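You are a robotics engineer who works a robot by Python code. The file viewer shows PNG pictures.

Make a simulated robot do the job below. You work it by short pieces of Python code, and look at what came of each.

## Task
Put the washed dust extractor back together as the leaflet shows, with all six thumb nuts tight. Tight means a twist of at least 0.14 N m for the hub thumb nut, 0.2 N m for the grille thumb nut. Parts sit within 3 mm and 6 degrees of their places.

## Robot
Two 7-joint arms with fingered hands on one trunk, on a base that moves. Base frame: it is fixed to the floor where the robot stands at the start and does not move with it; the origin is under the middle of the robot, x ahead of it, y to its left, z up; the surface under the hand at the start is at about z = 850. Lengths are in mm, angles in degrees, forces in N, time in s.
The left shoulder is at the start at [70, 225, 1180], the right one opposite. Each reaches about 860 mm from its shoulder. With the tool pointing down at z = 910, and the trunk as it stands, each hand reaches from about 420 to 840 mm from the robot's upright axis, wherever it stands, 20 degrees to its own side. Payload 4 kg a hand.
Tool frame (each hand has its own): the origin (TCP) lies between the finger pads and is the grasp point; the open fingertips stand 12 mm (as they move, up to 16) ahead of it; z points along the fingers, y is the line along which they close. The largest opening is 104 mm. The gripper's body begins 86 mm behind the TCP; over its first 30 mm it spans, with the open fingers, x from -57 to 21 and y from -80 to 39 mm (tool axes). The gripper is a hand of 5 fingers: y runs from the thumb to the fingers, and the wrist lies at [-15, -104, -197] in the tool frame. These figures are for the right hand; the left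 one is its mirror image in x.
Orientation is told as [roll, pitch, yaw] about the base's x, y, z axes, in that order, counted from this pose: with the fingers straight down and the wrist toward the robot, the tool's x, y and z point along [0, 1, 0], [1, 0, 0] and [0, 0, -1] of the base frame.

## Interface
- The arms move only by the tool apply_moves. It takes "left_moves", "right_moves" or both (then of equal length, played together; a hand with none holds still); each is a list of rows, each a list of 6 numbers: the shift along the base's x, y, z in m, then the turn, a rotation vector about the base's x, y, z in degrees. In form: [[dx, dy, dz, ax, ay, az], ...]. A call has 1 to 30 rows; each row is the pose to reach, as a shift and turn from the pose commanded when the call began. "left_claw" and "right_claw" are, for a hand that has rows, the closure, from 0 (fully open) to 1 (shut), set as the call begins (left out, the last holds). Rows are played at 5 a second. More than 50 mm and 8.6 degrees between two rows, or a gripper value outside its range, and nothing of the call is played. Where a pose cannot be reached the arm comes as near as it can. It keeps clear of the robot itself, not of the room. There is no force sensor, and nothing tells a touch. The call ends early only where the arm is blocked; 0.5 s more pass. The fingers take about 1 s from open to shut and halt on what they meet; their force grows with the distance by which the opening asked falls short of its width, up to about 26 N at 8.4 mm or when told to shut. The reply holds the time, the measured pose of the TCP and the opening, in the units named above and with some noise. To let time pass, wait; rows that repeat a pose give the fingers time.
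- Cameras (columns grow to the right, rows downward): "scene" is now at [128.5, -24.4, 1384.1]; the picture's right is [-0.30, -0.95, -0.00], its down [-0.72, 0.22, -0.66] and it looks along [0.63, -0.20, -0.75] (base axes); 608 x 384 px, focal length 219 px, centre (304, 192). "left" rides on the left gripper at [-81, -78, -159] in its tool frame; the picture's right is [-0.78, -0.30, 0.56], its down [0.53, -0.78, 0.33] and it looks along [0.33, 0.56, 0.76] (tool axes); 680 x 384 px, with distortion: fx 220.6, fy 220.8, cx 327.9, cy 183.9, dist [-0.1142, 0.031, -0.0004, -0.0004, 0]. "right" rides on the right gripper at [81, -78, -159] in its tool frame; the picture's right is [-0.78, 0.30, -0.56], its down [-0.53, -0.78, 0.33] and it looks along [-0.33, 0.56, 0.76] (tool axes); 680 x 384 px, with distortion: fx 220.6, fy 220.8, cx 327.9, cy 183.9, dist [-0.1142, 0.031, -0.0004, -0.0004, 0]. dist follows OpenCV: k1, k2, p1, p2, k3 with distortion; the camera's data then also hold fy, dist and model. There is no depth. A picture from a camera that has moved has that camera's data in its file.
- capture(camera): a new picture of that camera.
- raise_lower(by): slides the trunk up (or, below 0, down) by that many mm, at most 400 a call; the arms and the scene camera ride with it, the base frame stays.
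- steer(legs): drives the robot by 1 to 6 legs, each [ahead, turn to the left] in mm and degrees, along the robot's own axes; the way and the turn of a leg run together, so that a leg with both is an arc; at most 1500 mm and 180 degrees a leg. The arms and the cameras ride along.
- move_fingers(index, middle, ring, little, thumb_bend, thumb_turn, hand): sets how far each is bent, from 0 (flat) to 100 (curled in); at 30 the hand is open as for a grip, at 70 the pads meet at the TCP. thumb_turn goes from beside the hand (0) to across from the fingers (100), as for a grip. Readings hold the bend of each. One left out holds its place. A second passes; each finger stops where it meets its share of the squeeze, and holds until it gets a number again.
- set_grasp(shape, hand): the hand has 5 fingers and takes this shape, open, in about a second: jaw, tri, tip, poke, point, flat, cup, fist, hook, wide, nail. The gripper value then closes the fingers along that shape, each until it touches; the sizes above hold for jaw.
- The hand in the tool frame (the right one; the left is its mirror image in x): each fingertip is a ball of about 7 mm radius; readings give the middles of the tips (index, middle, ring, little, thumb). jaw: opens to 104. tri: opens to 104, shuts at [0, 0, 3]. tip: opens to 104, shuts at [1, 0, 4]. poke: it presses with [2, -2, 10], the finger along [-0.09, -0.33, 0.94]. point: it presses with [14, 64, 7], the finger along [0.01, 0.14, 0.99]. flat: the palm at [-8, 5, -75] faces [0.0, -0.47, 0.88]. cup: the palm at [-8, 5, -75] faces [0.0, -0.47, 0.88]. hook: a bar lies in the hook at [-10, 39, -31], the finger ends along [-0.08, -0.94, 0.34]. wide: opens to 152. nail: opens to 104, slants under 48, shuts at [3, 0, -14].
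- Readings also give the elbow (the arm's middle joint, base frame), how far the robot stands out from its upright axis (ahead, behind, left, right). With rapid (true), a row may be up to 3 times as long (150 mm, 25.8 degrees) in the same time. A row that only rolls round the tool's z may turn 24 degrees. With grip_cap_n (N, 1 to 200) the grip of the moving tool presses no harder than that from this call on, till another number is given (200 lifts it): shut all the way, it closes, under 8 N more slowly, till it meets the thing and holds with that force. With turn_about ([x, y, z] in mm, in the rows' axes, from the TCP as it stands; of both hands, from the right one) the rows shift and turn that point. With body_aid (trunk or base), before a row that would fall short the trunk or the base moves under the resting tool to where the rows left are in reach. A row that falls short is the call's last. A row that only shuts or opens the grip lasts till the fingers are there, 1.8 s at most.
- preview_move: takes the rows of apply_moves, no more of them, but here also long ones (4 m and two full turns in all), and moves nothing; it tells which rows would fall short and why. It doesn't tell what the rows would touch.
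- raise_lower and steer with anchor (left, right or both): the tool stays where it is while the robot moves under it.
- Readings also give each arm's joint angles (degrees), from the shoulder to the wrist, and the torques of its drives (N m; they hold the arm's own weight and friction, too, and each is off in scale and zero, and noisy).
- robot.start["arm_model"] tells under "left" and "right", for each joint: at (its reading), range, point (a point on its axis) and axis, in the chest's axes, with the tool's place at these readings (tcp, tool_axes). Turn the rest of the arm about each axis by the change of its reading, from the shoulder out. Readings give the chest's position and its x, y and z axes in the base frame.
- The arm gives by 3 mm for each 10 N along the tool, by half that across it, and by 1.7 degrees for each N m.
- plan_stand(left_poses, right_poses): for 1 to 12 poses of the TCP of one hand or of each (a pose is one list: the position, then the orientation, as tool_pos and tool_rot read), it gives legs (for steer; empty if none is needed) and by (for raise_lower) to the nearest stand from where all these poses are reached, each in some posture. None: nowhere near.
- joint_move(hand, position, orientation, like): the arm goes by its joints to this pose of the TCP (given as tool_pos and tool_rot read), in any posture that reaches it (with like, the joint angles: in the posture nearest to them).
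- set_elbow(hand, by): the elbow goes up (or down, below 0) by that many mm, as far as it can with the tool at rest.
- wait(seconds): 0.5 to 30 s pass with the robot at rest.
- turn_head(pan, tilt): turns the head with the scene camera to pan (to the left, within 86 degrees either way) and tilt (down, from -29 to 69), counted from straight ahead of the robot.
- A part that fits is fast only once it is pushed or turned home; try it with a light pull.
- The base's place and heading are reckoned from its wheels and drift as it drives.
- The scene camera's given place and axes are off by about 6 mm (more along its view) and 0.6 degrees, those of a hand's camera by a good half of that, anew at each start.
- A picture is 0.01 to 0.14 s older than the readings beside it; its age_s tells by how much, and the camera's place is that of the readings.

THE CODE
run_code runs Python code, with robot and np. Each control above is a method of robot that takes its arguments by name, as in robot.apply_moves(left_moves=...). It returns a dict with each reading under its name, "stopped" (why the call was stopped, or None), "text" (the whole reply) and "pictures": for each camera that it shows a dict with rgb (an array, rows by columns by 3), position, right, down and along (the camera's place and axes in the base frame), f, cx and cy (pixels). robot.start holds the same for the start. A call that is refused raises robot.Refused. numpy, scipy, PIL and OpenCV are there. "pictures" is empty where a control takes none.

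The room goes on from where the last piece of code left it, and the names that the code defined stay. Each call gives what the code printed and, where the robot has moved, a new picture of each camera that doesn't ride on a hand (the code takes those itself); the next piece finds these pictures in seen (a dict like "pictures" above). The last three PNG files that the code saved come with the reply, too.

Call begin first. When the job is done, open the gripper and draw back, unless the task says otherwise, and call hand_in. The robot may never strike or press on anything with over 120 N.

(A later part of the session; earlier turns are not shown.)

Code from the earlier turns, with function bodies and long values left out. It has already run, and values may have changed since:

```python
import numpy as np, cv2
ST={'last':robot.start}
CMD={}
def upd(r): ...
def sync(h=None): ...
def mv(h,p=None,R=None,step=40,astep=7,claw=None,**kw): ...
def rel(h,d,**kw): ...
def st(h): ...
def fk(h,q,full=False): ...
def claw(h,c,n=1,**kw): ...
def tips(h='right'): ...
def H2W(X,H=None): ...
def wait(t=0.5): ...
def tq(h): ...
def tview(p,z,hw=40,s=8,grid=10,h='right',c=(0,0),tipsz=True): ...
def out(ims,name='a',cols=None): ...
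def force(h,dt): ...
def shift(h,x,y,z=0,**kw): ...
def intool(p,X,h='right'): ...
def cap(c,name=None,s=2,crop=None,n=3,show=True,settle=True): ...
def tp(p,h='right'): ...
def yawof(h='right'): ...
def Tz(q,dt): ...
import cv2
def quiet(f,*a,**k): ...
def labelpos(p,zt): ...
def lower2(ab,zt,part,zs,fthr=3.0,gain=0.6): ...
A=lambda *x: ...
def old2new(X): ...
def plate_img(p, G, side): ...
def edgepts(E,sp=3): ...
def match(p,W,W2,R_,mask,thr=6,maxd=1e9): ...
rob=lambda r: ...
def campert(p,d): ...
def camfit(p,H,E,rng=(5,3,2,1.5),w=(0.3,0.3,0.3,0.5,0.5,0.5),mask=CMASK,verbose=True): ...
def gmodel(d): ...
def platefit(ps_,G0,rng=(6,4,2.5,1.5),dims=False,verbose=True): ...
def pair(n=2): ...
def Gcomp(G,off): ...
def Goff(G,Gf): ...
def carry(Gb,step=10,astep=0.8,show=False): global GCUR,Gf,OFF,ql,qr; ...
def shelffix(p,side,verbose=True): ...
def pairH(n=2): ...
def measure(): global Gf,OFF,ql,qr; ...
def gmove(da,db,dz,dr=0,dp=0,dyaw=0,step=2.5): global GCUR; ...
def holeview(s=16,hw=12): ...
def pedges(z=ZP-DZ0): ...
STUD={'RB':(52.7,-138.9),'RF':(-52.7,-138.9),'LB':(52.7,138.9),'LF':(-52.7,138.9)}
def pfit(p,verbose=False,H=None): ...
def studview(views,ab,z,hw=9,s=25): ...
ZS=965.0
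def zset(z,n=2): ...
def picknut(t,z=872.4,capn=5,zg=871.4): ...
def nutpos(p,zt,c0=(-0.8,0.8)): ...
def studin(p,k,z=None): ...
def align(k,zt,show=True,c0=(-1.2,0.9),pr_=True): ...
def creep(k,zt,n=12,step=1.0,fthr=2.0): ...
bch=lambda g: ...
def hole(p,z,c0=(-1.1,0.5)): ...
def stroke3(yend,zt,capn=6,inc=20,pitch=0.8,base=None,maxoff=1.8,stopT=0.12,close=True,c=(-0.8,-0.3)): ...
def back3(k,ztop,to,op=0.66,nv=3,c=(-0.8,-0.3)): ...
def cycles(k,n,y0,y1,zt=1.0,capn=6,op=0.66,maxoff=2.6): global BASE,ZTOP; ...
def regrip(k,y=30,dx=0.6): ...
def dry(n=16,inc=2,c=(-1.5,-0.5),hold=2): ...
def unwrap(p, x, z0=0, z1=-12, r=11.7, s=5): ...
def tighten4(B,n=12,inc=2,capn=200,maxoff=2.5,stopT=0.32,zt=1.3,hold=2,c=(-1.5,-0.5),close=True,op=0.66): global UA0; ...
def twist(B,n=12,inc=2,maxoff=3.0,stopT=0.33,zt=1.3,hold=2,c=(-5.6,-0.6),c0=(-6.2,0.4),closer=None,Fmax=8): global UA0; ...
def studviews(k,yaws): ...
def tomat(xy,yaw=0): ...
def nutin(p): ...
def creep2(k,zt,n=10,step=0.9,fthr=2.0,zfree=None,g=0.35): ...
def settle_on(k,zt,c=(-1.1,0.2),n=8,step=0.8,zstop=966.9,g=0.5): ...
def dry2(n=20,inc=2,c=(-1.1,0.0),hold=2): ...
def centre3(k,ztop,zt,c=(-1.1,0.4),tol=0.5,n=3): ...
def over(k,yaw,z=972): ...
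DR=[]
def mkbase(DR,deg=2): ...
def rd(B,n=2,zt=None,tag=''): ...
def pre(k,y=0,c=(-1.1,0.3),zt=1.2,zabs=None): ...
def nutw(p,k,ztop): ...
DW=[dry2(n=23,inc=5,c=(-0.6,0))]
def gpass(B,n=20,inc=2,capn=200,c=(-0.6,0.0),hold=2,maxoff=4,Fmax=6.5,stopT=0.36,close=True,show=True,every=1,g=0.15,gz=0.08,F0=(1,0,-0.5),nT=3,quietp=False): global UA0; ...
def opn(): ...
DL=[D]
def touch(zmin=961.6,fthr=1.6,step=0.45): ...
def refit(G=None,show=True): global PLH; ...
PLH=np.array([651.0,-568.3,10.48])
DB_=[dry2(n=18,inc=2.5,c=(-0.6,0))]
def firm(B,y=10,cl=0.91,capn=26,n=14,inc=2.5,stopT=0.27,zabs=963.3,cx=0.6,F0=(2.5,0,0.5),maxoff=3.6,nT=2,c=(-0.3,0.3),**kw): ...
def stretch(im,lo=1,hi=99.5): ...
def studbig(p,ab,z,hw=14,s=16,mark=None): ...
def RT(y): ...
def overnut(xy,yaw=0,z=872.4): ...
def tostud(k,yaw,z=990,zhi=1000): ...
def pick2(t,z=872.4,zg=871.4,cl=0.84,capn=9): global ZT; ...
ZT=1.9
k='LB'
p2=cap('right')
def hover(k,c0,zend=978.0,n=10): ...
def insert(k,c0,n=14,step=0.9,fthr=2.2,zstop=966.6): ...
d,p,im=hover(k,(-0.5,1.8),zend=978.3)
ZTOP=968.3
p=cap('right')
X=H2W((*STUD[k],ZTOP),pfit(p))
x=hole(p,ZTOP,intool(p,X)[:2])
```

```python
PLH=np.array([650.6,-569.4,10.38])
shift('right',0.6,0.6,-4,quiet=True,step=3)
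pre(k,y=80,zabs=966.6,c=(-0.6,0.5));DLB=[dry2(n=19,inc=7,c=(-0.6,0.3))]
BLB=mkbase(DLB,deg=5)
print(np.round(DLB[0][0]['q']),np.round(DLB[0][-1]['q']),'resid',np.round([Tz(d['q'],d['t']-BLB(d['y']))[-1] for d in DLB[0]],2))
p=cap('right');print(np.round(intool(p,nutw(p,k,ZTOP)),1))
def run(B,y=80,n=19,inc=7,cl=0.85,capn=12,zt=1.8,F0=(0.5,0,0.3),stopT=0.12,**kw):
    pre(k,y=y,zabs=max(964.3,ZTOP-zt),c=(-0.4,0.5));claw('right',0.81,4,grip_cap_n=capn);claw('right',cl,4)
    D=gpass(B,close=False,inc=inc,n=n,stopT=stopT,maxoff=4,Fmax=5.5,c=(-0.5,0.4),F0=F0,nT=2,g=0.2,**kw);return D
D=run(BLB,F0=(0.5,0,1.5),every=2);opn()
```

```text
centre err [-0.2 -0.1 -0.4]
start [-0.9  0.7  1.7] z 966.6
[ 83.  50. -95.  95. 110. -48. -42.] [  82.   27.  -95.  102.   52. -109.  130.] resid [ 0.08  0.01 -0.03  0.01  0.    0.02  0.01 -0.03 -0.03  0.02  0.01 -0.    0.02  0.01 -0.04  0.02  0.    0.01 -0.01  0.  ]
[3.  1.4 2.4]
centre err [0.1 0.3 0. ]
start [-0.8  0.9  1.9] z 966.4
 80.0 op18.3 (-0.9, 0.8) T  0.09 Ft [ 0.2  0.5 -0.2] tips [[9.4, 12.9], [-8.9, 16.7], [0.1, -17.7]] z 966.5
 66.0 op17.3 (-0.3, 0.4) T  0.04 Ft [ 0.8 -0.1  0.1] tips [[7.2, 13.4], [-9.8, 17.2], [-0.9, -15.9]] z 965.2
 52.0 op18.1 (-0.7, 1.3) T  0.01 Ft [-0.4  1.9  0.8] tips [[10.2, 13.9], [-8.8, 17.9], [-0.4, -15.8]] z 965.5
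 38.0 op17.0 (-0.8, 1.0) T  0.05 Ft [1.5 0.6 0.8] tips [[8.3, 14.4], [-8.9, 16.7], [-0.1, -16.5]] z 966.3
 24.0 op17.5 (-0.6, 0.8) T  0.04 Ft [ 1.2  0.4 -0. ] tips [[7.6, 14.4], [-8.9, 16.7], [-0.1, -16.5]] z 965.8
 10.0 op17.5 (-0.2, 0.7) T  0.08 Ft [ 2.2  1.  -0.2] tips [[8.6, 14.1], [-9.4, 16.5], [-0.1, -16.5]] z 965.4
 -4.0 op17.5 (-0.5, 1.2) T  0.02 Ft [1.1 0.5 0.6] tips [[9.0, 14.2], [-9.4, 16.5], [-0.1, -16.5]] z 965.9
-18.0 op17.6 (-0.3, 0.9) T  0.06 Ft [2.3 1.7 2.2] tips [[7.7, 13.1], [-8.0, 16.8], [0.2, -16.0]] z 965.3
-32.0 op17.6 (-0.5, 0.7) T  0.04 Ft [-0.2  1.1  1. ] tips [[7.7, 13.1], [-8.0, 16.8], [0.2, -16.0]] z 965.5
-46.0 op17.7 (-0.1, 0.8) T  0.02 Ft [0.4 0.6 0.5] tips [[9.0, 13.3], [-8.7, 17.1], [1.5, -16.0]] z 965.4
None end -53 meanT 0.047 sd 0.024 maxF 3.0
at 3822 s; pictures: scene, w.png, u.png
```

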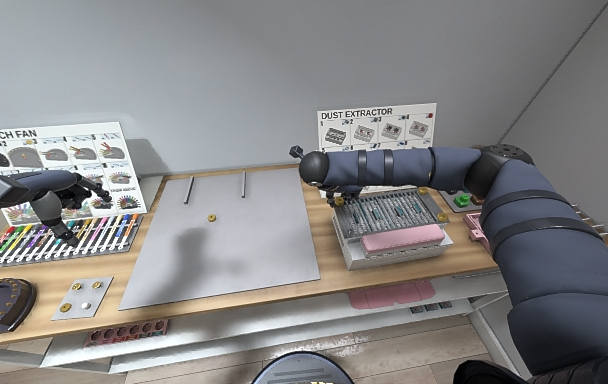

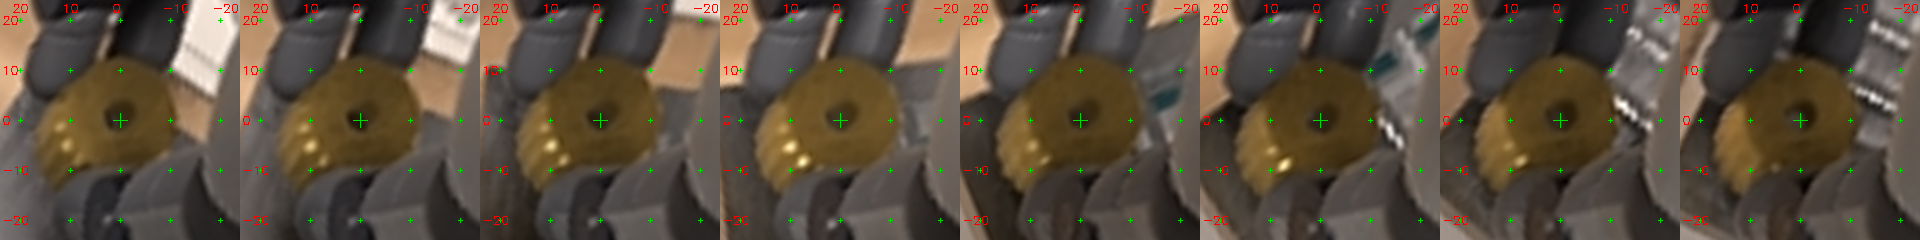

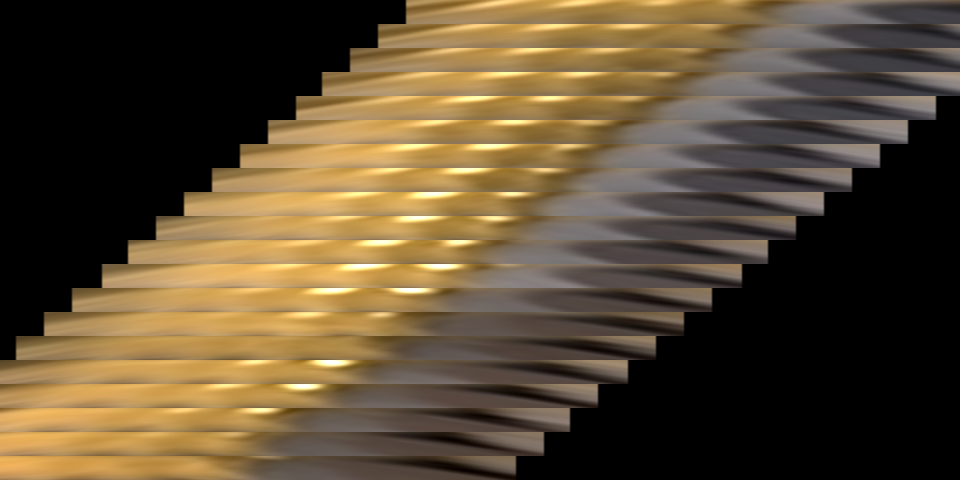

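```python
for j in range(4):
    ZTOP=max(965.7,ZTOP-0.3)
    D=run(BLB,F0=(0.7,0,0.6),quietp=True,hold=1);opn()
    if D[-1]['why']: break
print(ZTOP);st('right')
```

```text
centre err [ 0.3 -1.   0.8]
start [-0.2  0.8  2. ] z 966.0
 17.0 op19.0 (-0.3, 0.9) T  0.10 Ft [1.6 1.8 0.2] tips [[9.0, 14.1], [-8.9, 17.4], [0.1, -15.4]] z 966.9
-39.0 op19.6 (-0.1, 0.5) T  0.13 Ft [0.6 1.1 0.1] tips [[8.7, 14.9], [-9.1, 16.7], [0.4, -16.5]] z 965.6
None end -53 meanT 0.054 sd 0.047 maxF 2.6
centre err [-0.5 -0.  -0.7]
start [-1.1  1.1  1.5] z 966.2
 80.0 op17.2 ( 0.3, 0.4) T  0.10 Ft [-2.   1.7 -0.4] tips [[9.6, 13.8], [-8.6, 16.5], [0.1, -17.0]] z 965.4
None end -53 meanT 0.018 sd 0.045 maxF 2.7
centre err [ 0.  -0.3 -0. ]
start [-0.9  0.   1.8] z 965.6
 80.0 op16.9 (-0.3,-0.4) T  0.12 Ft [-0.7  1.1 -0.1] tips [[8.9, 13.7], [-9.0, 15.0], [0.1, -18.5]] z 965.6
 73.0 op18.8 (-0.3,-0.1) T  0.11 Ft [0.5 0.2 0.1] tips [[7.5, 14.2], [-8.0, 16.3], [-0.7, -18.0]] z 965.3
 66.0 op18.8 ( 0.2,-0.5) T  0.12 Ft [1.4 0.6 1.3] tips [[7.5, 14.2], [-9.2, 15.4], [0.1, -18.0]] z 964.6
 52.0 op17.7 (-0.3,-0.1) T  0.15 Ft [-0.1 -0.3  2. ] tips [[9.3, 14.2], [-9.0, 16.3], [-0.6, -17.5]] z 964.8
torque end 52 meanT 0.118 sd 0.021 maxF 1.5
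967.4000000000001
right t 3900.8 pos [ 675.2 -425.7  965.3] rot [ 0.2 -2.1 52.3] err [ 0.221  1.361 -0.764] aerr [0.202 0.096 0.307] open 36.2 q [ 103.   49. -123.  107.   82.  -27.   15.]
at 3901 s; pictures: scene, w.png, u.png
```

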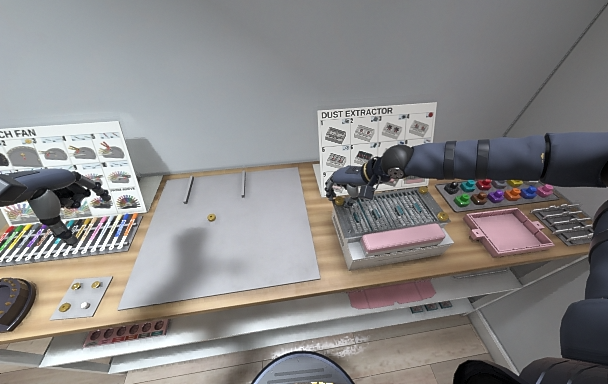

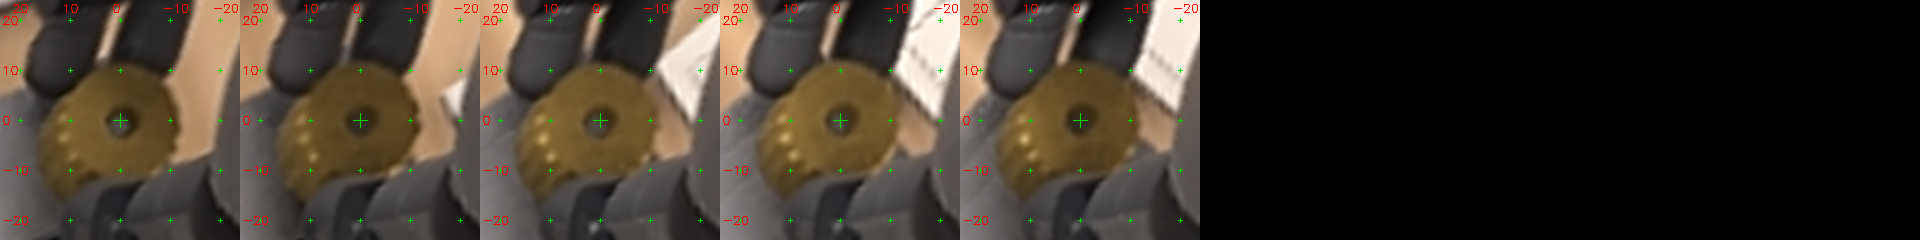

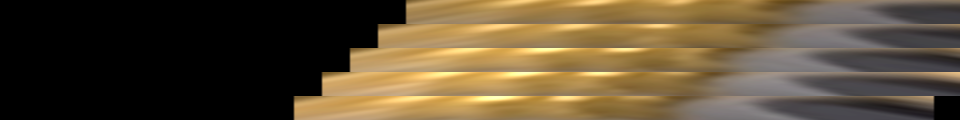

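```python
print(ST['last']['right_elbow'])
rel('right',[0,0,22],step=8,quiet=True)
r=upd(robot.set_elbow(hand='right',by=-110));print(ST['last']['right_elbow']);st('right')
```

```text
[461.5, -755.9, 1288.2]
[439.7, -777.2, 1181.6]
right t 3903.5 pos [ 674.3 -425.8  987.4] rot [ 0.2 -2.1 52.3] err [-0.679  1.261 -0.664] aerr [0.202 0.096 0.307] open 36.2 q [ 70.  54. -77. 108.  74. -52.   7.]
at 3903 s; pictures: scene
```

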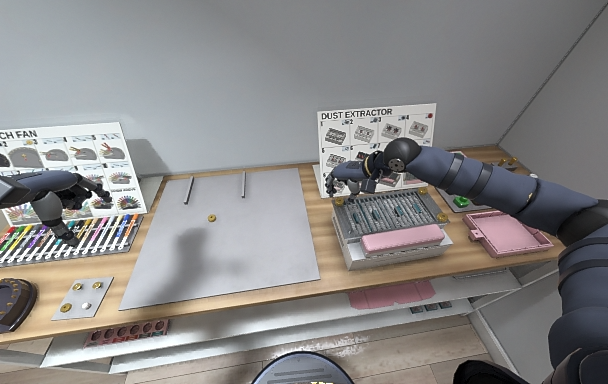

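```python
def feats(q,dq):
    P,R,pts,axs=fk('right',q,True);g=np.array([0,0,-1.]);F=[]
    for j in range(7):
        a=axs[j];m=lambda v:a@np.cross(v,g)
        f=[m((P-pts[j])/1000),m(R[:,0])*.1,m(R[:,1])*.1,m(R[:,2])*.1,m((pts[5]-pts[j])/1000)*(j<5),m((pts[3]-pts[j])/1000)*(j<3),m(axs[6])*.1*(j<6),m(axs[5])*.1*(j<5),1,np.tanh(dq[j]/0.25)]
        F.append(f)
    return np.array(F)
def fitmodel(sets,lam=1e-4):
    X=[];Y=[]
    for D in sets:
        for a,b in zip(D[:-1],D[1:]): X.append(feats(b['q'],b['q']-a['q']));Y.append(b['t'])
    X=np.array(X);Y=np.array(Y);C=[]
    for j in range(7):
        A=X[:,j];C.append(np.linalg.solve(A.T@A+lam*np.eye(A.shape[1]),A.T@Y[:,j]))
    return np.array(C)
def testmodel(C,D):
    return np.array([Tz(b['q'],b['t']-(feats(b['q'],b['q']-a['q'])*C).sum(1)) for a,b in zip(D[:-1],D[1:])])
SETS=DR+DW+DB_+DLB
for i in range(len(SETS)):
    C=fitmodel(SETS[:i]+SETS[i+1:]);w=testmodel(C,SETS[i]);print(i,np.round(w.mean(0),3),np.round(w.std(0),3))
GC=fitmodel(SETS);print(np.round(GC,2))
```

```text
0 [ 0.025 -0.031 -0.055  0.001  0.002  0.01 ] [0.168 0.101 0.254 0.009 0.008 0.02 ]
1 [-0.048  0.056 -0.053 -0.001  0.     0.002] [0.13  0.105 0.252 0.012 0.008 0.024]
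2 [ 0.002  0.026 -0.112  0.005  0.     0.008] [0.168 0.092 0.242 0.006 0.007 0.016]
3 [ 0.143 -0.014  0.166 -0.006  0.002 -0.015] [0.284 0.488 0.395 0.012 0.008 0.024]
4 [-0.147  0.248  1.283  0.021  0.033  0.   ] [0.148 0.173 0.237 0.012 0.014 0.017]
5 [ 1.546  1.803 -5.499 -0.029 -0.053 -0.025] [0.727 1.368 0.974 0.045 0.037 0.029]
[[ -8.11  -2.47  -7.89   9.75 -18.76 -24.84   3.04 -13.33  -3.36  -0.05]
 [ -9.4    1.25   8.95  -8.86  -1.46 -30.28  -1.69 -18.03  -0.46   0.06]
 [ -5.9    1.05  -2.94   5.61 -14.02  -1.1    2.71  -1.79   1.12  -0.02]
 [-10.09  -0.75   2.69  -0.43 -11.95   0.     1.28   5.52  -0.24   0.  ]
 [ -5.83   1.19  -0.11  -2.99  -0.     0.    -2.45   0.04   0.02  -0.01]
 [ -2.68   0.38  -3.76   0.6    0.     0.    -1.78   0.    -0.     0.02]
 [  0.7    0.57  -1.39   1.04   0.     0.     0.     0.     0.    -0.01]]
at 3903 s; pictures: none, as the robot has not moved
```

```python
TARE=np.zeros(7)
def BM(y=None): return (feats(np.array(ST['last']['right_joint angles']),np.zeros(7))*GC).sum(1)+TARE
def tare(n=4):
    global TARE
    TARE=np.zeros(7);ts=[]
    for _ in range(n): quiet(wait,0.5);ts.append(tq('right')-BM())
    t=np.mean(ts,0);W=Tz(ST['last']['right_joint angles'],t);print('tare',np.round(W[[0,1,2,5]],2));TARE=np.r_[t[:4],0.5*t[4:]]
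def run(B,y=80,n=19,inc=7,cl=0.85,capn=12,zt=1.8,F0=(0.5,0,0.3),stopT=0.12,**kw):
    pre(k,y=y,zabs=max(964.3,ZTOP-zt),c=(-0.4,0.5));tare(2);claw('right',0.81,4,grip_cap_n=capn);claw('right',cl,4)
    D=gpass(B,close=False,inc=inc,n=n,stopT=stopT,maxoff=4,Fmax=5.5,c=(-0.5,0.4),F0=F0,nT=3,g=0.2,**kw);return D
shift('right',0,0,-15,step=6,quiet=True);p=cap('right');print(np.round(intool(p,nutw(p,k,ZTOP)),1));centre3(k,ZTOP,-2.0);shift('right',0,0,-3,quiet=True)
for j in range(4):
    D=run(BM,y=90,n=17,F0=(0.7,0,0.6),quietp=True,hold=2);opn()
    if D[-1]['why']: break
    ZTOP=max(965.7,ZTOP-0.27)
print(ZTOP);st('right')
```

```text
[-0.7  0.6 -5.5]
centre err [ 0.3 -0.2 -0. ]
centre err [0.  0.1 0.4]
start [-1.1  0.4  1.7] z 965.7
tare [ 0.01 -0.25 -0.14 -0.02]
None end -29 meanT 0.027 sd 0.034 maxF 3.5
centre err [-0.  -0.3 -0.6]
start [-1.4  0.8  1. ] z 966.2
tare [-0.04 -0.14 -0.24 -0.02]
None end -29 meanT 0.000 sd 0.027 maxF 2.0
centre err [ 0.5 -0.3  0.4]
start [-0.5  0.3  1.7] z 965.2
tare [-0.   -0.02 -0.43 -0.01]
None end -29 meanT 0.002 sd 0.023 maxF 2.6
centre err [-0.  -0.4 -0.4]
start [-1.   0.2  1.8] z 964.8
tare [ 0.04 -0.04 -0.26 -0.01]
None end -29 meanT 0.007 sd 0.029 maxF 3.4
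966.3200000000002
right t 4049.2 pos [ 679.4 -423.3  965.7] rot [  0.2  -2.2 -28.6] err [0.696 0.718 0.023] aerr [ 0.079 -0.272  0.407] open 35.2 q [  70.   34.  -82.  110.   35. -103.  103.]
at 4049 s; pictures: scene, w.png, u.png
```

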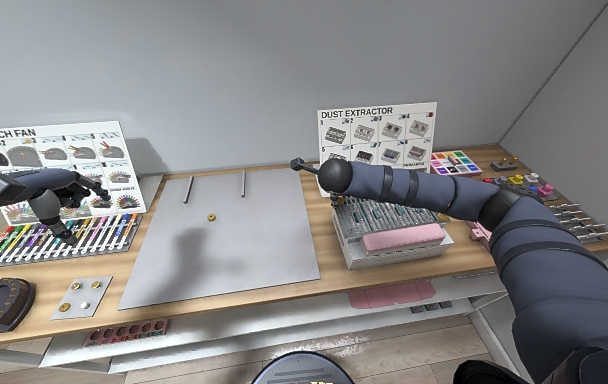

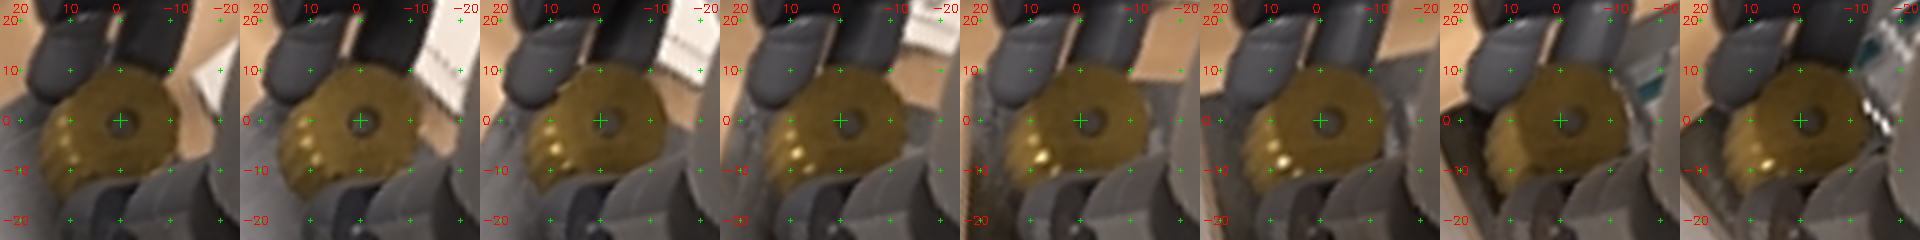

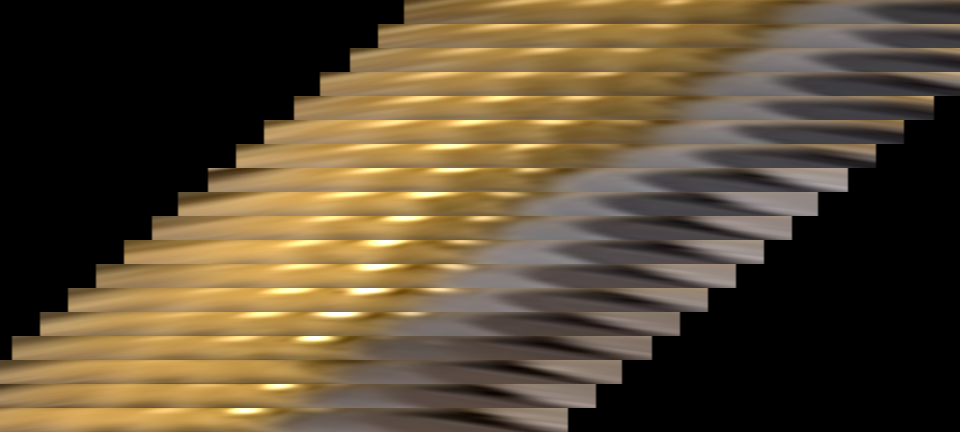

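```python
for j in range(4):
    D=run(BM,y=90,n=17,F0=(0.7,0,0.3),quietp=True,hold=2,cl=0.86,capn=16,stopT=0.09);opn()
    if D[-1]['why']: break
    ZTOP=max(965.7,ZTOP-0.27)
print(ZTOP,np.round([d['W'][-1] for d in D],2));st('right')
```

```text
centre err [-0.3 -0.8  0. ]
start [-0.3 -0.3  1.9] z 964.4
tare [ 0.06  0.03 -0.42 -0.  ]
None end -29 meanT 0.007 sd 0.031 maxF 2.2
centre err [ 0.4 -0.6  0.6]
start [-0.3  0.7  1.8] z 964.3
tare [-0.04 -0.09 -0.23 -0.02]
None end -29 meanT 0.027 sd 0.028 maxF 3.4
centre err [ 0.1 -0.5 -0.7]
start [0.3 0.7 0.7] z 965.0
tare [ 0.05  0.06 -0.28 -0.01]
 41.0 op20.0 (-0.2, 2.2) T  0.11 Ft [0.3 0.5 0.5] tips [[8.8, 14.9], [-9.6, 16.5], [-0.4, -15.8]] z 963.8
 34.0 op20.1 (-0.3, 2.5) T  0.10 Ft [ 0.6 -0.1  0.4] tips [[8.8, 14.9], [-9.6, 16.5], [-1.6, -15.1]] z 964.0
 27.0 op19.7 (-0.2, 2.1) T  0.17 Ft [ 2.4  1.2 -0.3] tips [[7.8, 14.2], [-9.6, 16.5], [-0.8, -14.7]] z 964.2
torque end 27 meanT 0.064 sd 0.052 maxF 3.1
965.7800000000002 [0.02 0.   0.07 0.06 0.05 0.   0.02 0.11 0.1  0.17]
right t 4146.3 pos [ 674.3 -427.9  964.4] rot [ 0.5 -2.  27.4] err [-0.796  0.464 -0.288] aerr [0.444 0.228 0.417] open 33.5 q [ 81.  52. -96. 115.  50. -54.  53.]
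at 4146 s; pictures: scene, w.png, u.png
```

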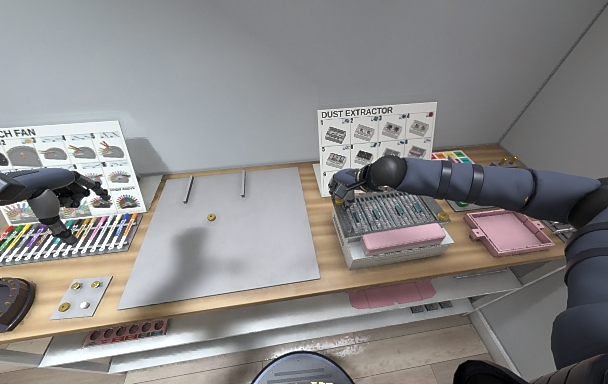

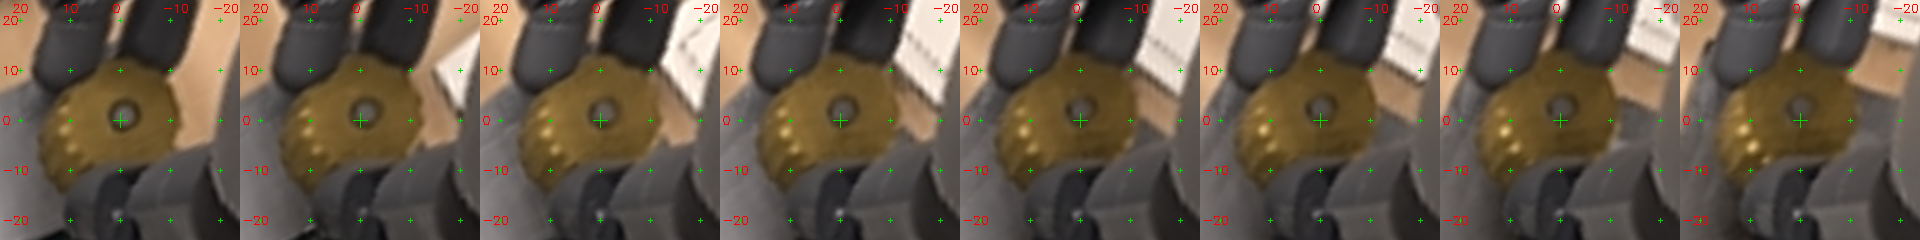

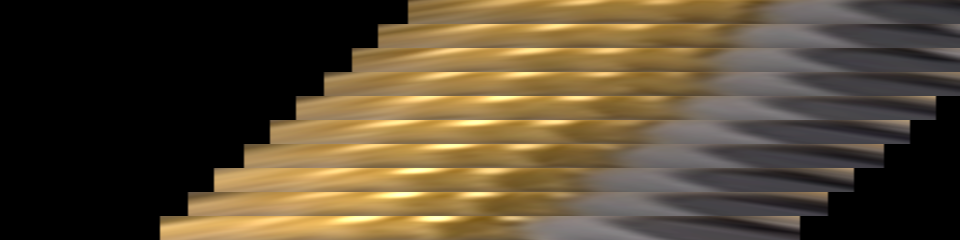

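```python
def firm(B,y=10,cl=0.915,capn=26,n=14,inc=2.5,stopT=0.285,zabs=964.3,cx=0.3,cy=0.3,F0=(2.6,-0.5,0),maxoff=3.6,nT=2,c=(-0.3,0.5),**kw):
    pre(k,y=y,zabs=zabs,c=(cx,cy));tare(4)
    for c_ in np.arange(0.82,cl-0.005,0.03): claw('right',float(c_),4,grip_cap_n=capn)
    claw('right',cl,4,grip_cap_n=capn)
    D=gpass(B,close=False,inc=inc,n=n,stopT=stopT,maxoff=maxoff,Fmax=5.5,c=c,F0=F0,nT=nT,**kw);opn();DL.append(D)
    T=np.array([d['W'][-1] for d in D]);print('best mean of 3: %.3f'%max(np.convolve(T,np.ones(3)/3,'valid')) if len(T)>2 else 'short')
    return D
ZTOP=965.6
D=firm(BM,y=25,n=16,cl=0.905,inc=3)
```

```text
centre err [0.3 0.3 0.5]
start [0.9 0.6 1.3] z 964.3
tare [ 0.09  0.02  0.35 -0.  ]
 25.0 op16.1 ( 0.2, 0.9) T  0.03 Ft [ 1.2 -2.  -1.2] tips [[8.3, 14.2], [-9.7, 15.0], [-0.2, -15.2]] z 964.0
 22.0 op16.2 ( 0.0, 0.3) T  0.16 Ft [ 2.7 -2.2 -1.3] tips [[8.3, 14.2], [-9.7, 15.0], [-1.0, -16.1]] z 963.9
 19.0 op16.1 ( 0.3, 0.1) T  0.18 Ft [ 3.2 -2.3 -1.6] tips [[8.3, 14.2], [-9.7, 15.0], [-1.0, -16.1]] z 963.7
 16.0 op15.7 (-0.1, 1.2) T  0.19 Ft [ 2.2 -0.1 -1.2] tips [[8.1, 14.6], [-9.9, 15.8], [-1.0, -16.1]] z 964.4
 13.0 op16.0 ( 0.5, 1.6) T  0.17 Ft [ 2.4  1.1 -0.6] tips [[8.1, 14.6], [-10.2, 16.3], [-0.4, -16.3]] z 964.1
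 10.0 op16.2 ( 1.5, 1.5) T  0.16 Ft [ 2.4  0.5 -1.2] tips [[7.8, 14.6], [-8.6, 15.0], [1.1, -15.8]] z 964.0
  7.0 op16.3 (-0.3, 0.8) T  0.12 Ft [ 2.6  0.4 -1. ] tips [[9.6, 13.5], [-10.2, 14.8], [5.9, -14.1]] z 964.2
climb end 7 meanT 0.163 sd 0.021 maxF 4.0
best mean of 3: 0.178
at 4167 s; pictures: scene, w.png, u.png
```

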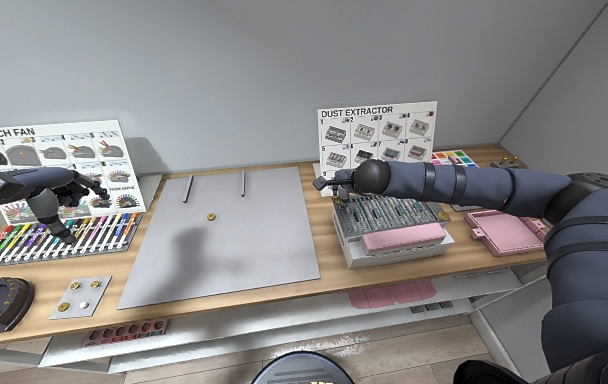

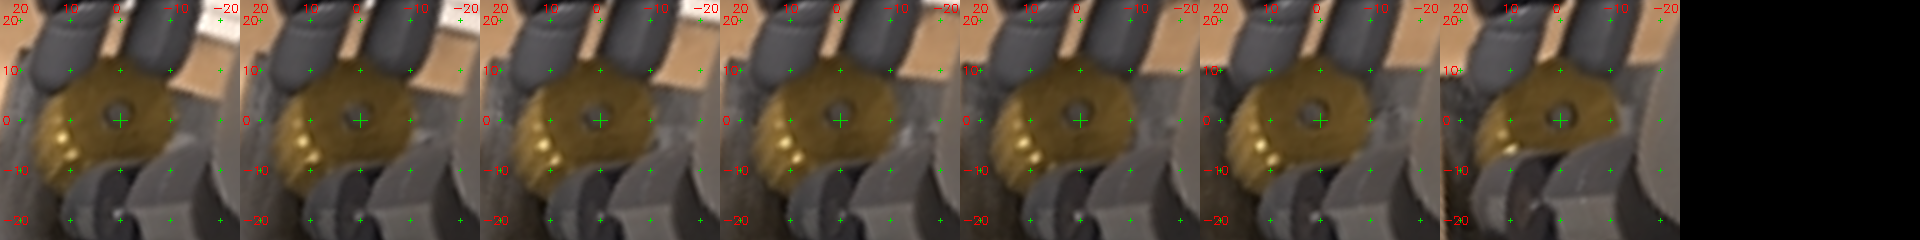

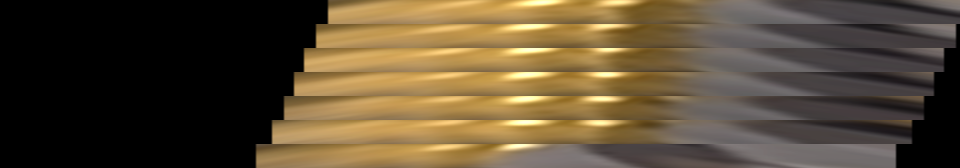

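```python
PITCH=-3.0;mv('right',CMD['right'][0]+[0,0,0.5],RT(yawof()),quiet=True)
D=firm(BM,y=25,n=16,cl=0.905,inc=3,zabs=964.1,cx=-0.2,F0=(2.2,-0.5,0.2))
```

```text
centre err [ 0.5  0.8 -0.2]
start [-0.7 -0.3  1.2] z 964.4
tare [ 0.07 -0.06  0.16 -0.  ]
 25.0 op15.1 (-0.5, 0.1) T -0.01 Ft [-0.2 -2.2  0.3] tips [[9.7, 11.8], [-8.7, 14.9], [-0.3, -15.7]] z 964.5
 22.0 op15.2 (-0.7, 0.2) T  0.06 Ft [ 0.3 -2.6  0.5] tips [[9.7, 11.8], [-8.7, 14.9], [-0.6, -16.0]] z 964.5
 19.0 op15.0 (-1.1, 1.1) T  0.06 Ft [ 1.9 -0.3 -0.8] tips [[9.7, 11.8], [-8.7, 14.9], [-1.9, -16.2]] z 965.1
 16.0 op14.5 (-1.2, 1.3) T  0.12 Ft [ 1.1 -0.4  0.1] tips [[9.7, 11.8], [-9.0, 15.6], [-1.9, -16.2]] z 965.4
 13.0 op15.4 (-0.1,-0.0) T  0.22 Ft [ 2.5 -0.5  0. ] tips [[7.9, 11.8], [-8.1, 15.3], [-0.4, -17.8]] z 963.7
 10.0 op15.5 (-0.1, 0.0) T  0.22 Ft [ 3.   0.8 -0.2] tips [[7.9, 11.8], [-8.1, 15.3], [-0.4, -17.8]] z 963.7
  7.0 op14.4 (-2.3,-1.1) T  0.11 Ft [ 4.6  1.8 -1.3] tips [[8.0, 10.3], [-8.3, 15.1], [9.4, -11.6]] z 964.8
climb end 7 meanT 0.133 sd 0.067 maxF 4.9
best mean of 3: 0.187
at 4191 s; pictures: scene, w.png, u.png
```

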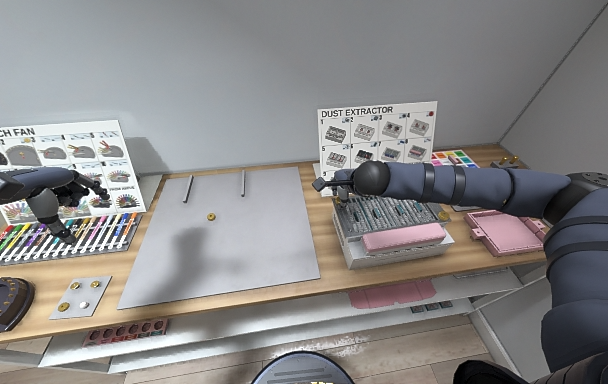

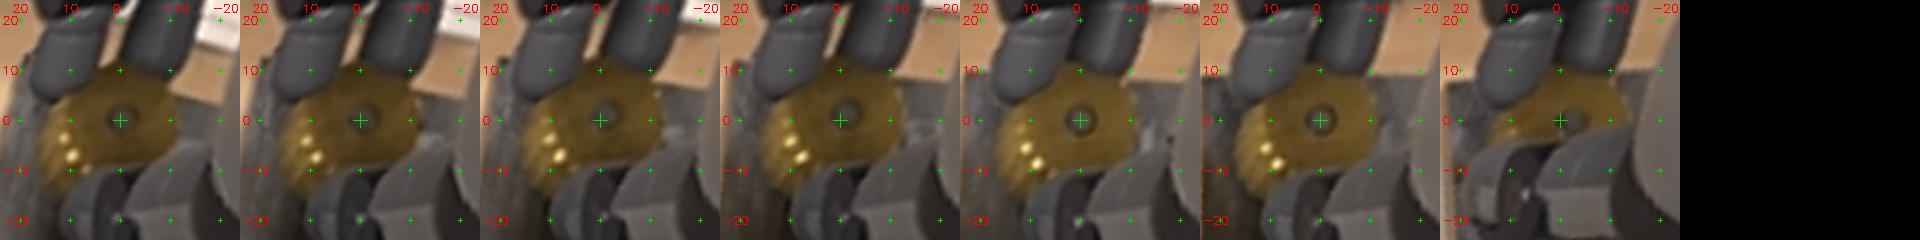

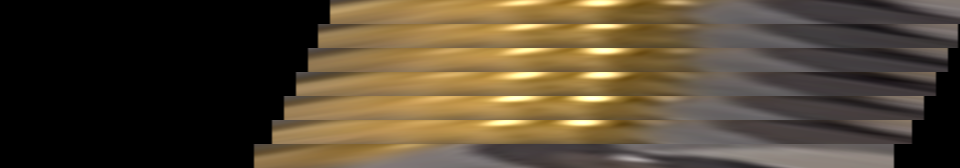

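```python
D=firm(BM,y=30,n=16,cl=0.905,inc=3,zabs=964.1,cx=0.3,F0=(2.2,-1.5,1.8),gz=0.22)
```

```text
centre err [-0.4  0.3 -1. ]
start [0.4 0.1 1.1] z 964.5
tare [-0.93 -0.58  5.24 -0.04]
 30.0 op9.9 (-0.4,-0.0) T  0.02 Ft [ 0.8  3.1 -1.8] tips [[9.1, 10.4], [-9.0, 14.4], [1.5, -13.7]] z 964.0
 27.0 op9.5 ( 0.7,-0.3) T -0.01 Ft [-1.5  1.3 -2.1] tips [[9.1, 10.4], [-8.9, 13.2], [0.8, -13.8]] z 964.4
 24.0 op10.1 ( 1.8,-1.3) T -0.03 Ft [-2.2  0.5  0.4] tips [[8.8, 12.0], [-8.5, 12.1], [1.4, -13.7]] z 963.4
 21.0 op9.3 ( 1.5, 0.2) T -0.05 Ft [-2.2 -0.3  3.3] tips [[8.8, 12.0], [-9.0, 13.5], [0.0, -13.3]] z 964.4
 18.0 op11.0 ( 1.5,-0.8) T -0.02 Ft [-0.7 -0.3  2.8] tips [[8.8, 12.2], [-9.1, 11.6], [-0.7, -14.1]] z 964.3
 15.0 op9.8 ( 1.3,-0.6) T  0.01 Ft [0.2 0.1 0.7] tips [[9.8, 10.6], [-9.5, 11.0], [-0.2, -15.1]] z 964.8
 12.0 op12.5 ( 4.1,-2.2) T -0.07 Ft [-3.3  0.4  3.2] tips [[9.0, 14.0], [-9.5, 11.5], [0.1, -16.1]] z 964.2
drift end 12 meanT -0.028 sd 0.025 maxF 3.3
best mean of 3: -0.008
at 4217 s; pictures: scene, w.png, u.png
```

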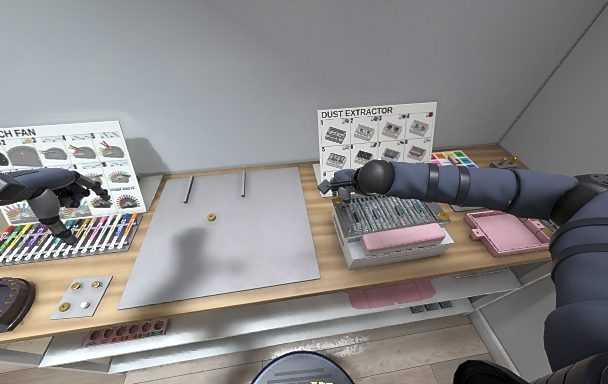

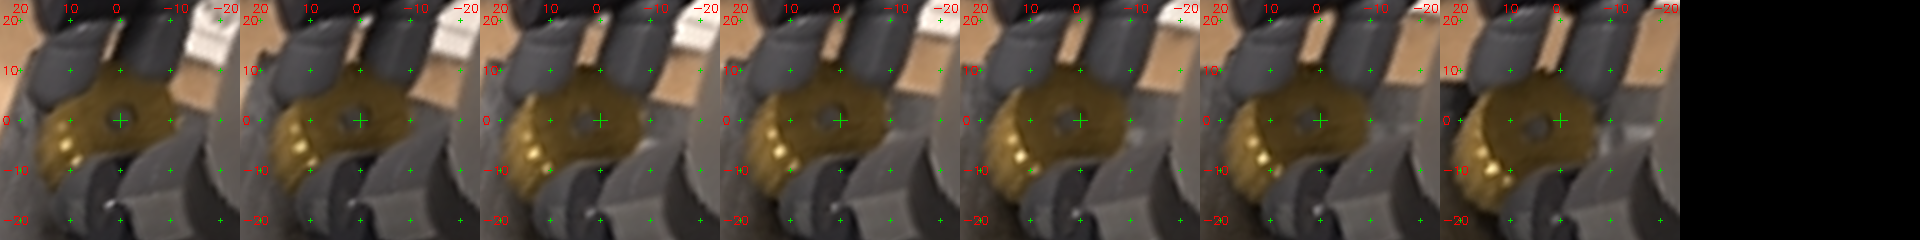

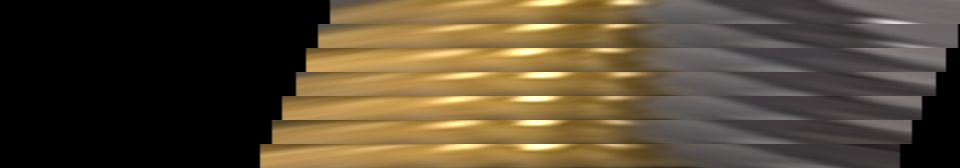

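```python
def tare(n=4):
    global TARE
    TARE=np.zeros(7);ts=[]
    for _ in range(n): quiet(wait,0.5);ts.append(tq('right')-BM())
    t=np.mean(ts,0);W=Tz(ST['last']['right_joint angles'],t);print('tare',np.round(W[[0,1,2,5]],2));TARE=np.r_[t[:4],0.5*t[4:]];return W
def firm(B,y=10,cl=0.915,capn=26,n=14,inc=2.5,stopT=0.285,zabs=964.3,cx=0.3,cy=0.3,F0=(2.6,-0.5,0),maxoff=3.6,nT=2,c=(-0.3,0.5),**kw):
    pre(k,y=y,zabs=zabs,c=(cx,cy))
    for i in range(5):
        W=tare(3)
        if W[2]<0.9 and np.hypot(*W[:2])<1: break
        rel('right',[0,0,0.4+0.15*W[2]],quiet=True)
    for c_ in np.arange(0.82,cl-0.005,0.03): claw('right',float(c_),3,grip_cap_n=capn)
    claw('right',cl,3,grip_cap_n=capn)
    D=gpass(B,close=False,inc=inc,n=n,stopT=stopT,maxoff=maxoff,Fmax=5.5,c=c,F0=F0,nT=nT,**kw);opn();DL.append(D)
    T=np.array([d['W'][-1] for d in D]);print('best mean of 2: %.3f'%max(np.convolve(T,np.ones(2)/2,'valid')) if len(T)>2 else 'short')
    return D
PITCH=-2.3;mv('right',CMD['right'][0]+[0,0,1.0],RT(yawof()),quiet=True)
D=firm(BM,y=30,n=14,cl=0.91,inc=3,zabs=964.6,cx=0.3,cy=1.0,F0=(2.4,-1.8,0.0))
```

```text
centre err [ 0.5 -0.6  1.2]
start [0.2 1.2 0.6] z 965.0
tare [ 0.19  0.09 -0.11 -0.01]
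 30.0 op15.8 ( 0.0, 1.0) T  0.08 Ft [ 0.9 -0.  -0.6] tips [[8.6, 14.1], [-9.6, 16.6], [-0.6, -14.4]] z 965.5
 27.0 op15.5 ( 0.0, 0.7) T  0.08 Ft [ 1.6 -1.6 -0.1] tips [[9.8, 13.9], [-8.9, 16.4], [-0.6, -14.4]] z 965.3
 24.0 op15.5 (-0.4, 1.2) T  0.12 Ft [ 2.7  0.5 -0.6] tips [[7.6, 13.1], [-8.9, 16.4], [-0.8, -15.3]] z 966.0
 21.0 op15.8 (-0.3, 1.1) T  0.15 Ft [ 3.3  1.4 -2.9] tips [[7.6, 13.1], [-8.9, 16.4], [-0.8, -15.3]] z 966.1
 18.0 op15.3 (-0.4, 1.9) T  0.15 Ft [ 2.8 -1.4 -0.7] tips [[7.6, 13.1], [-10.9, 15.5], [-1.1, -14.8]] z 966.2
 15.0 op15.2 (-0.1, 0.9) T  0.18 Ft [ 2.2 -1.5 -1.5] tips [[9.6, 12.7], [-9.6, 14.6], [-2.0, -15.5]] z 965.9
 12.0 op15.2 ( 0.4, 0.2) T  0.21 Ft [ 3.1 -2.2 -1.1] tips [[9.6, 12.7], [-9.6, 14.6], [-1.3, -15.2]] z 965.0
  9.0 op15.1 ( 0.6, 0.6) T  0.23 Ft [ 0.7 -0.6 -0.7] tips [[9.6, 12.7], [-9.6, 14.6], [-1.3, -15.2]] z 965.1
  6.0 op15.2 ( 0.3, 1.1) T  0.26 Ft [ 1.9 -0.  -0.2] tips [[9.6, 12.7], [-9.6, 14.6], [-0.4, -16.0]] z 965.9
  3.0 op15.2 ( 0.4, 1.0) T  0.22 Ft [ 2.1 -2.   0.5] tips [[9.6, 12.7], [-9.8, 15.8], [-0.4, -16.0]] z 965.2
 -0.0 op15.4 ( 0.6, 0.9) T  0.24 Ft [ 0.8 -2.1 -0.2] tips [[9.2, 13.7], [-8.8, 14.4], [1.0, -15.9]] z 965.6
 -3.0 op15.3 (-0.5, 1.4) T  0.26 Ft [ 1.4 -1.5 -0. ] tips [[9.2, 13.7], [-10.9, 15.2], [-1.1, -15.9]] z 965.8
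 -6.0 op15.3 (-0.2, 1.2) T  0.32 Ft [ 2.9 -0.6 -0.7] tips [[9.2, 13.7], [-10.9, 15.2], [-1.1, -15.9]] z 965.4
torque end -6 meanT 0.203 sd 0.065 maxF 3.8
best mean of 2: 0.291
at 4246 s; pictures: scene, w.png, u.png
```

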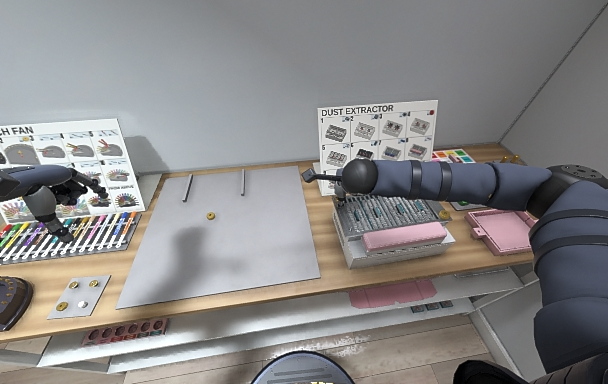

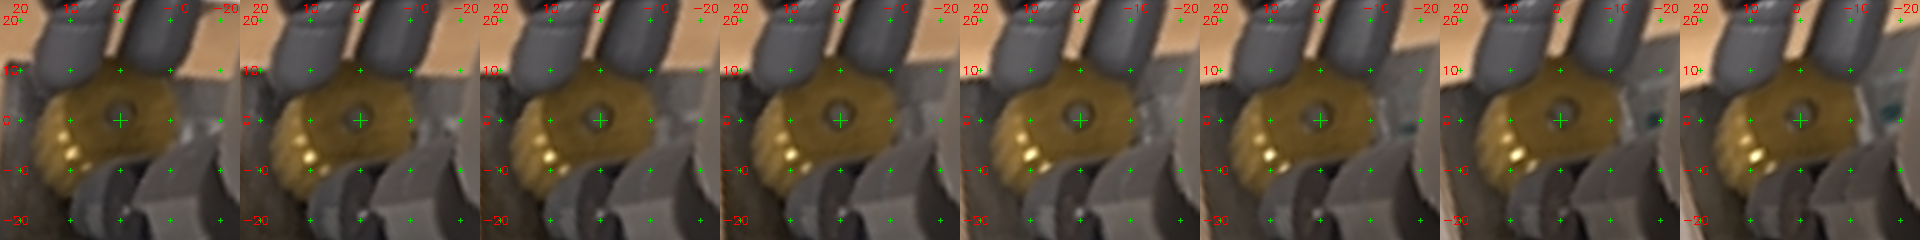

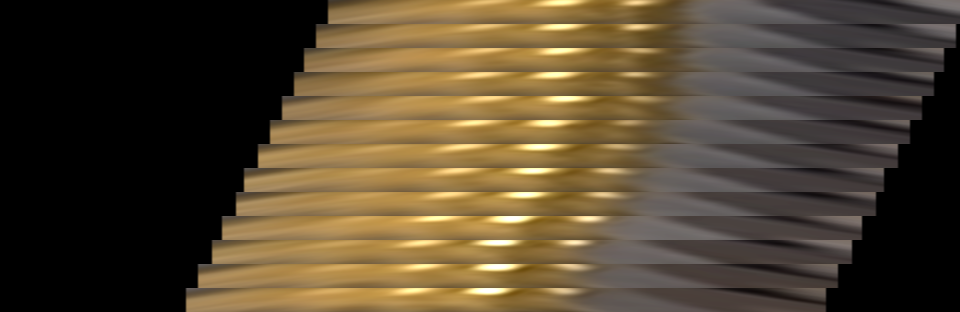

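```python
D=firm(BM,y=30,n=12,cl=0.915,inc=3,zabs=964.7,cx=0.3,cy=1.0,F0=(2.4,-1.8,0.0),stopT=0.295)
```

```text
centre err [-0.4  0.4 -0.9]
start [0.7 0.2 1.9] z 963.7
tare [ 0.05 -0.09  0.77 -0.01]
 30.0 op14.2 (-0.4, 0.7) T -0.00 Ft [ 1.5  1.6 -0.7] tips [[9.1, 10.4], [-9.0, 14.9], [1.1, -13.7]] z 964.0
 27.0 op14.2 (-1.1, 0.6) T  0.04 Ft [ 3.3  0.5 -0.7] tips [[9.1, 10.4], [-9.1, 13.8], [0.3, -15.1]] z 964.2
 24.0 op13.4 (-1.5, 0.6) T -0.00 Ft [ 4.   0.9 -2.2] tips [[9.1, 10.4], [-8.6, 13.5], [-0.2, -14.9]] z 964.5
 21.0 op13.4 (-1.7, 0.7) T  0.08 Ft [ 4.6  0.5 -0.8] tips [[9.1, 10.4], [-9.7, 14.6], [-1.2, -15.0]] z 964.4
 18.0 op13.5 (-1.9, 1.4) T  0.12 Ft [ 2.7  1.3 -1. ] tips [[9.1, 10.4], [-9.7, 14.6], [-1.0, -14.0]] z 964.4
 15.0 op12.4 (-2.0,-0.3) T  0.13 Ft [ 2.7  0.6 -0.9] tips [[8.5, 11.3], [-8.2, 14.5], [-0.2, -14.9]] z 963.6
 12.0 op12.8 (-1.5, 0.2) T  0.13 Ft [ 2.4  0.3 -0.8] tips [[9.1, 10.8], [-8.5, 14.1], [1.0, -14.4]] z 964.3
  9.0 op12.6 (-2.0,-0.1) T  0.08 Ft [ 1.2  0.5 -0.9] tips [[8.9, 9.6], [-7.8, 13.1], [0.6, -15.1]] z 963.5
  6.0 op13.0 (-2.1,-0.1) T  0.18 Ft [ 2.6  0.4 -0.6] tips [[7.6, 9.9], [-7.6, 14.9], [-0.5, -15.1]] z 963.8
  3.0 op12.6 (-2.2,-0.0) T  0.19 Ft [ 2.2 -0.9 -0.3] tips [[7.6, 9.9], [-7.6, 14.9], [0.8, -15.6]] z 964.7
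  0.0 op11.4 (-1.8, 0.2) T  0.07 Ft [ 3.  -1.   0.4] tips [[8.0, 6.8], [-8.5, 13.3], [3.4, -12.0]] z 963.4
climb end 0 meanT 0.102 sd 0.056 maxF 4.6
best mean of 2: 0.182
at 4276 s; pictures: scene, w.png, u.png
```

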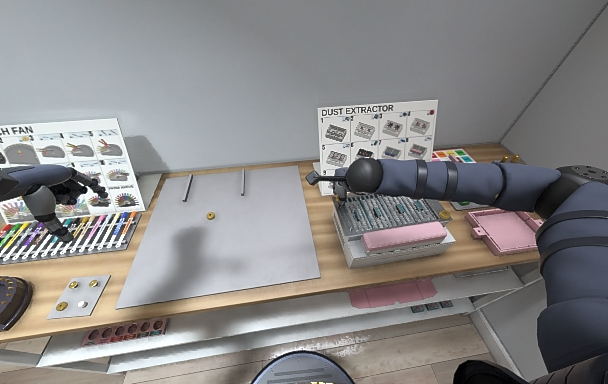

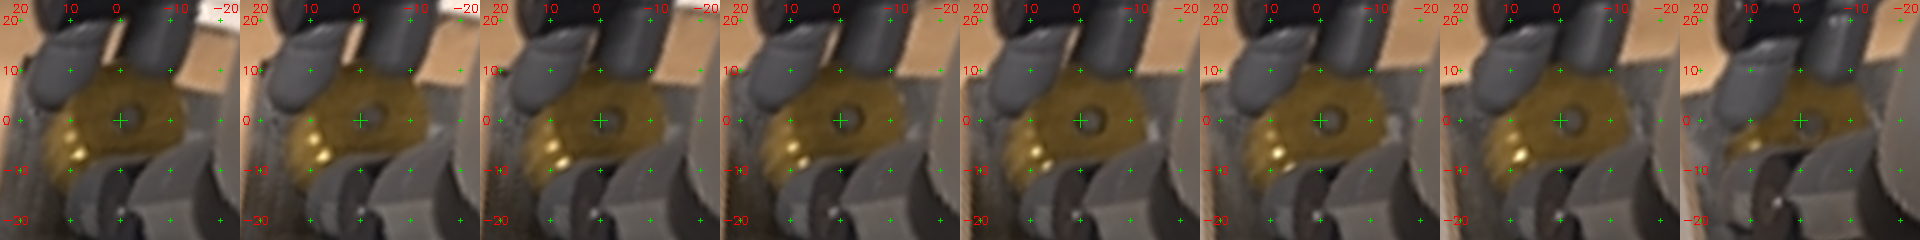

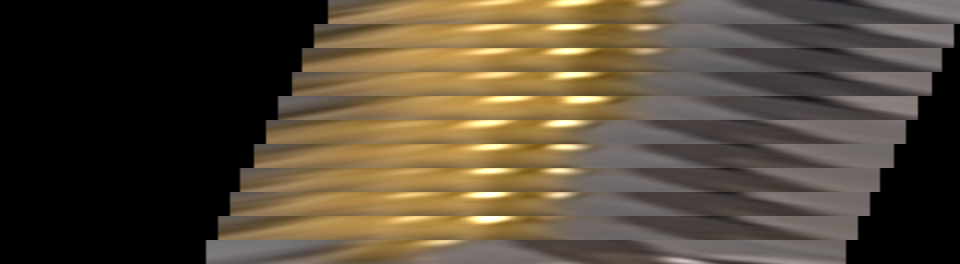

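```python
D=firm(BM,y=30,n=12,cl=0.915,inc=3,zabs=965.4,cx=0.3,cy=1.0,F0=(2.4,-1.8,0.0),stopT=0.295)
```

```text
centre err [ 0.5 -0.3  1. ]
start [ 0.9  0.8 -0.1] z 965.7
tare [ 0.18  0.03 -0.02 -0.  ]
 30.0 op16.3 ( 1.0, 0.3) T -0.02 Ft [-0.3  1.5  0.5] tips [[9.6, 14.3], [-9.1, 14.5], [-0.2, -17.1]] z 965.5
 27.0 op16.3 ( 0.3, 0.0) T  0.02 Ft [ 0.4  0.4 -0. ] tips [[9.6, 14.3], [-8.9, 15.7], [-1.6, -17.7]] z 965.8
 24.0 op14.3 ( 0.8, 0.5) T  0.04 Ft [ 2.3  1.5 -0.3] tips [[9.4, 13.8], [-8.3, 14.6], [0.9, -17.3]] z 965.9
 21.0 op14.9 (-0.3, 0.1) T  0.05 Ft [2.2 1.  0.3] tips [[9.2, 13.2], [-8.6, 14.5], [0.0, -17.7]] z 965.9
 18.0 op14.6 (-0.1,-0.4) T  0.09 Ft [2.5 1.  0.1] tips [[9.3, 12.3], [-7.4, 15.1], [0.0, -17.7]] z 966.2
 15.0 op14.6 (-0.5, 0.3) T  0.14 Ft [ 3.6 -0.1 -0.6] tips [[8.4, 11.5], [-8.9, 14.4], [-1.3, -17.5]] z 965.7
 12.0 op14.6 (-1.4,-0.3) T  0.17 Ft [ 3.5 -0.5 -0.4] tips [[8.1, 11.4], [-8.9, 14.4], [-1.3, -17.5]] z 965.7
  9.0 op14.4 (-1.3,-0.4) T  0.15 Ft [ 2.7 -1.  -0. ] tips [[8.7, 10.7], [-8.9, 14.4], [-1.1, -16.7]] z 965.4
  6.0 op14.8 (-1.9,-0.2) T  0.23 Ft [ 3.9 -1.3  0.6] tips [[8.2, 11.1], [-8.9, 14.4], [-0.9, -16.6]] z 965.6
  3.0 op15.0 (-2.0,-0.2) T  0.28 Ft [ 3.9 -0.4 -1.1] tips [[8.8, 9.9], [-8.4, 15.8], [-0.9, -16.6]] z 965.6
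 -0.0 op14.1 (-1.6,-0.4) T  0.30 Ft [ 4.  -1.4 -0.7] tips [[8.8, 9.9], [-7.5, 16.1], [-0.9, -16.6]] z 965.6
 -3.0 op15.6 (-1.4,-0.6) T  0.30 Ft [ 2.1 -1.1 -0.7] tips [[9.3, 10.6], [-7.5, 16.1], [-1.6, -16.8]] z 964.9
torque end -3 meanT 0.162 sd 0.100 maxF 4.3
best mean of 2: 0.300
at 4305 s; pictures: scene, w.png, u.png
```

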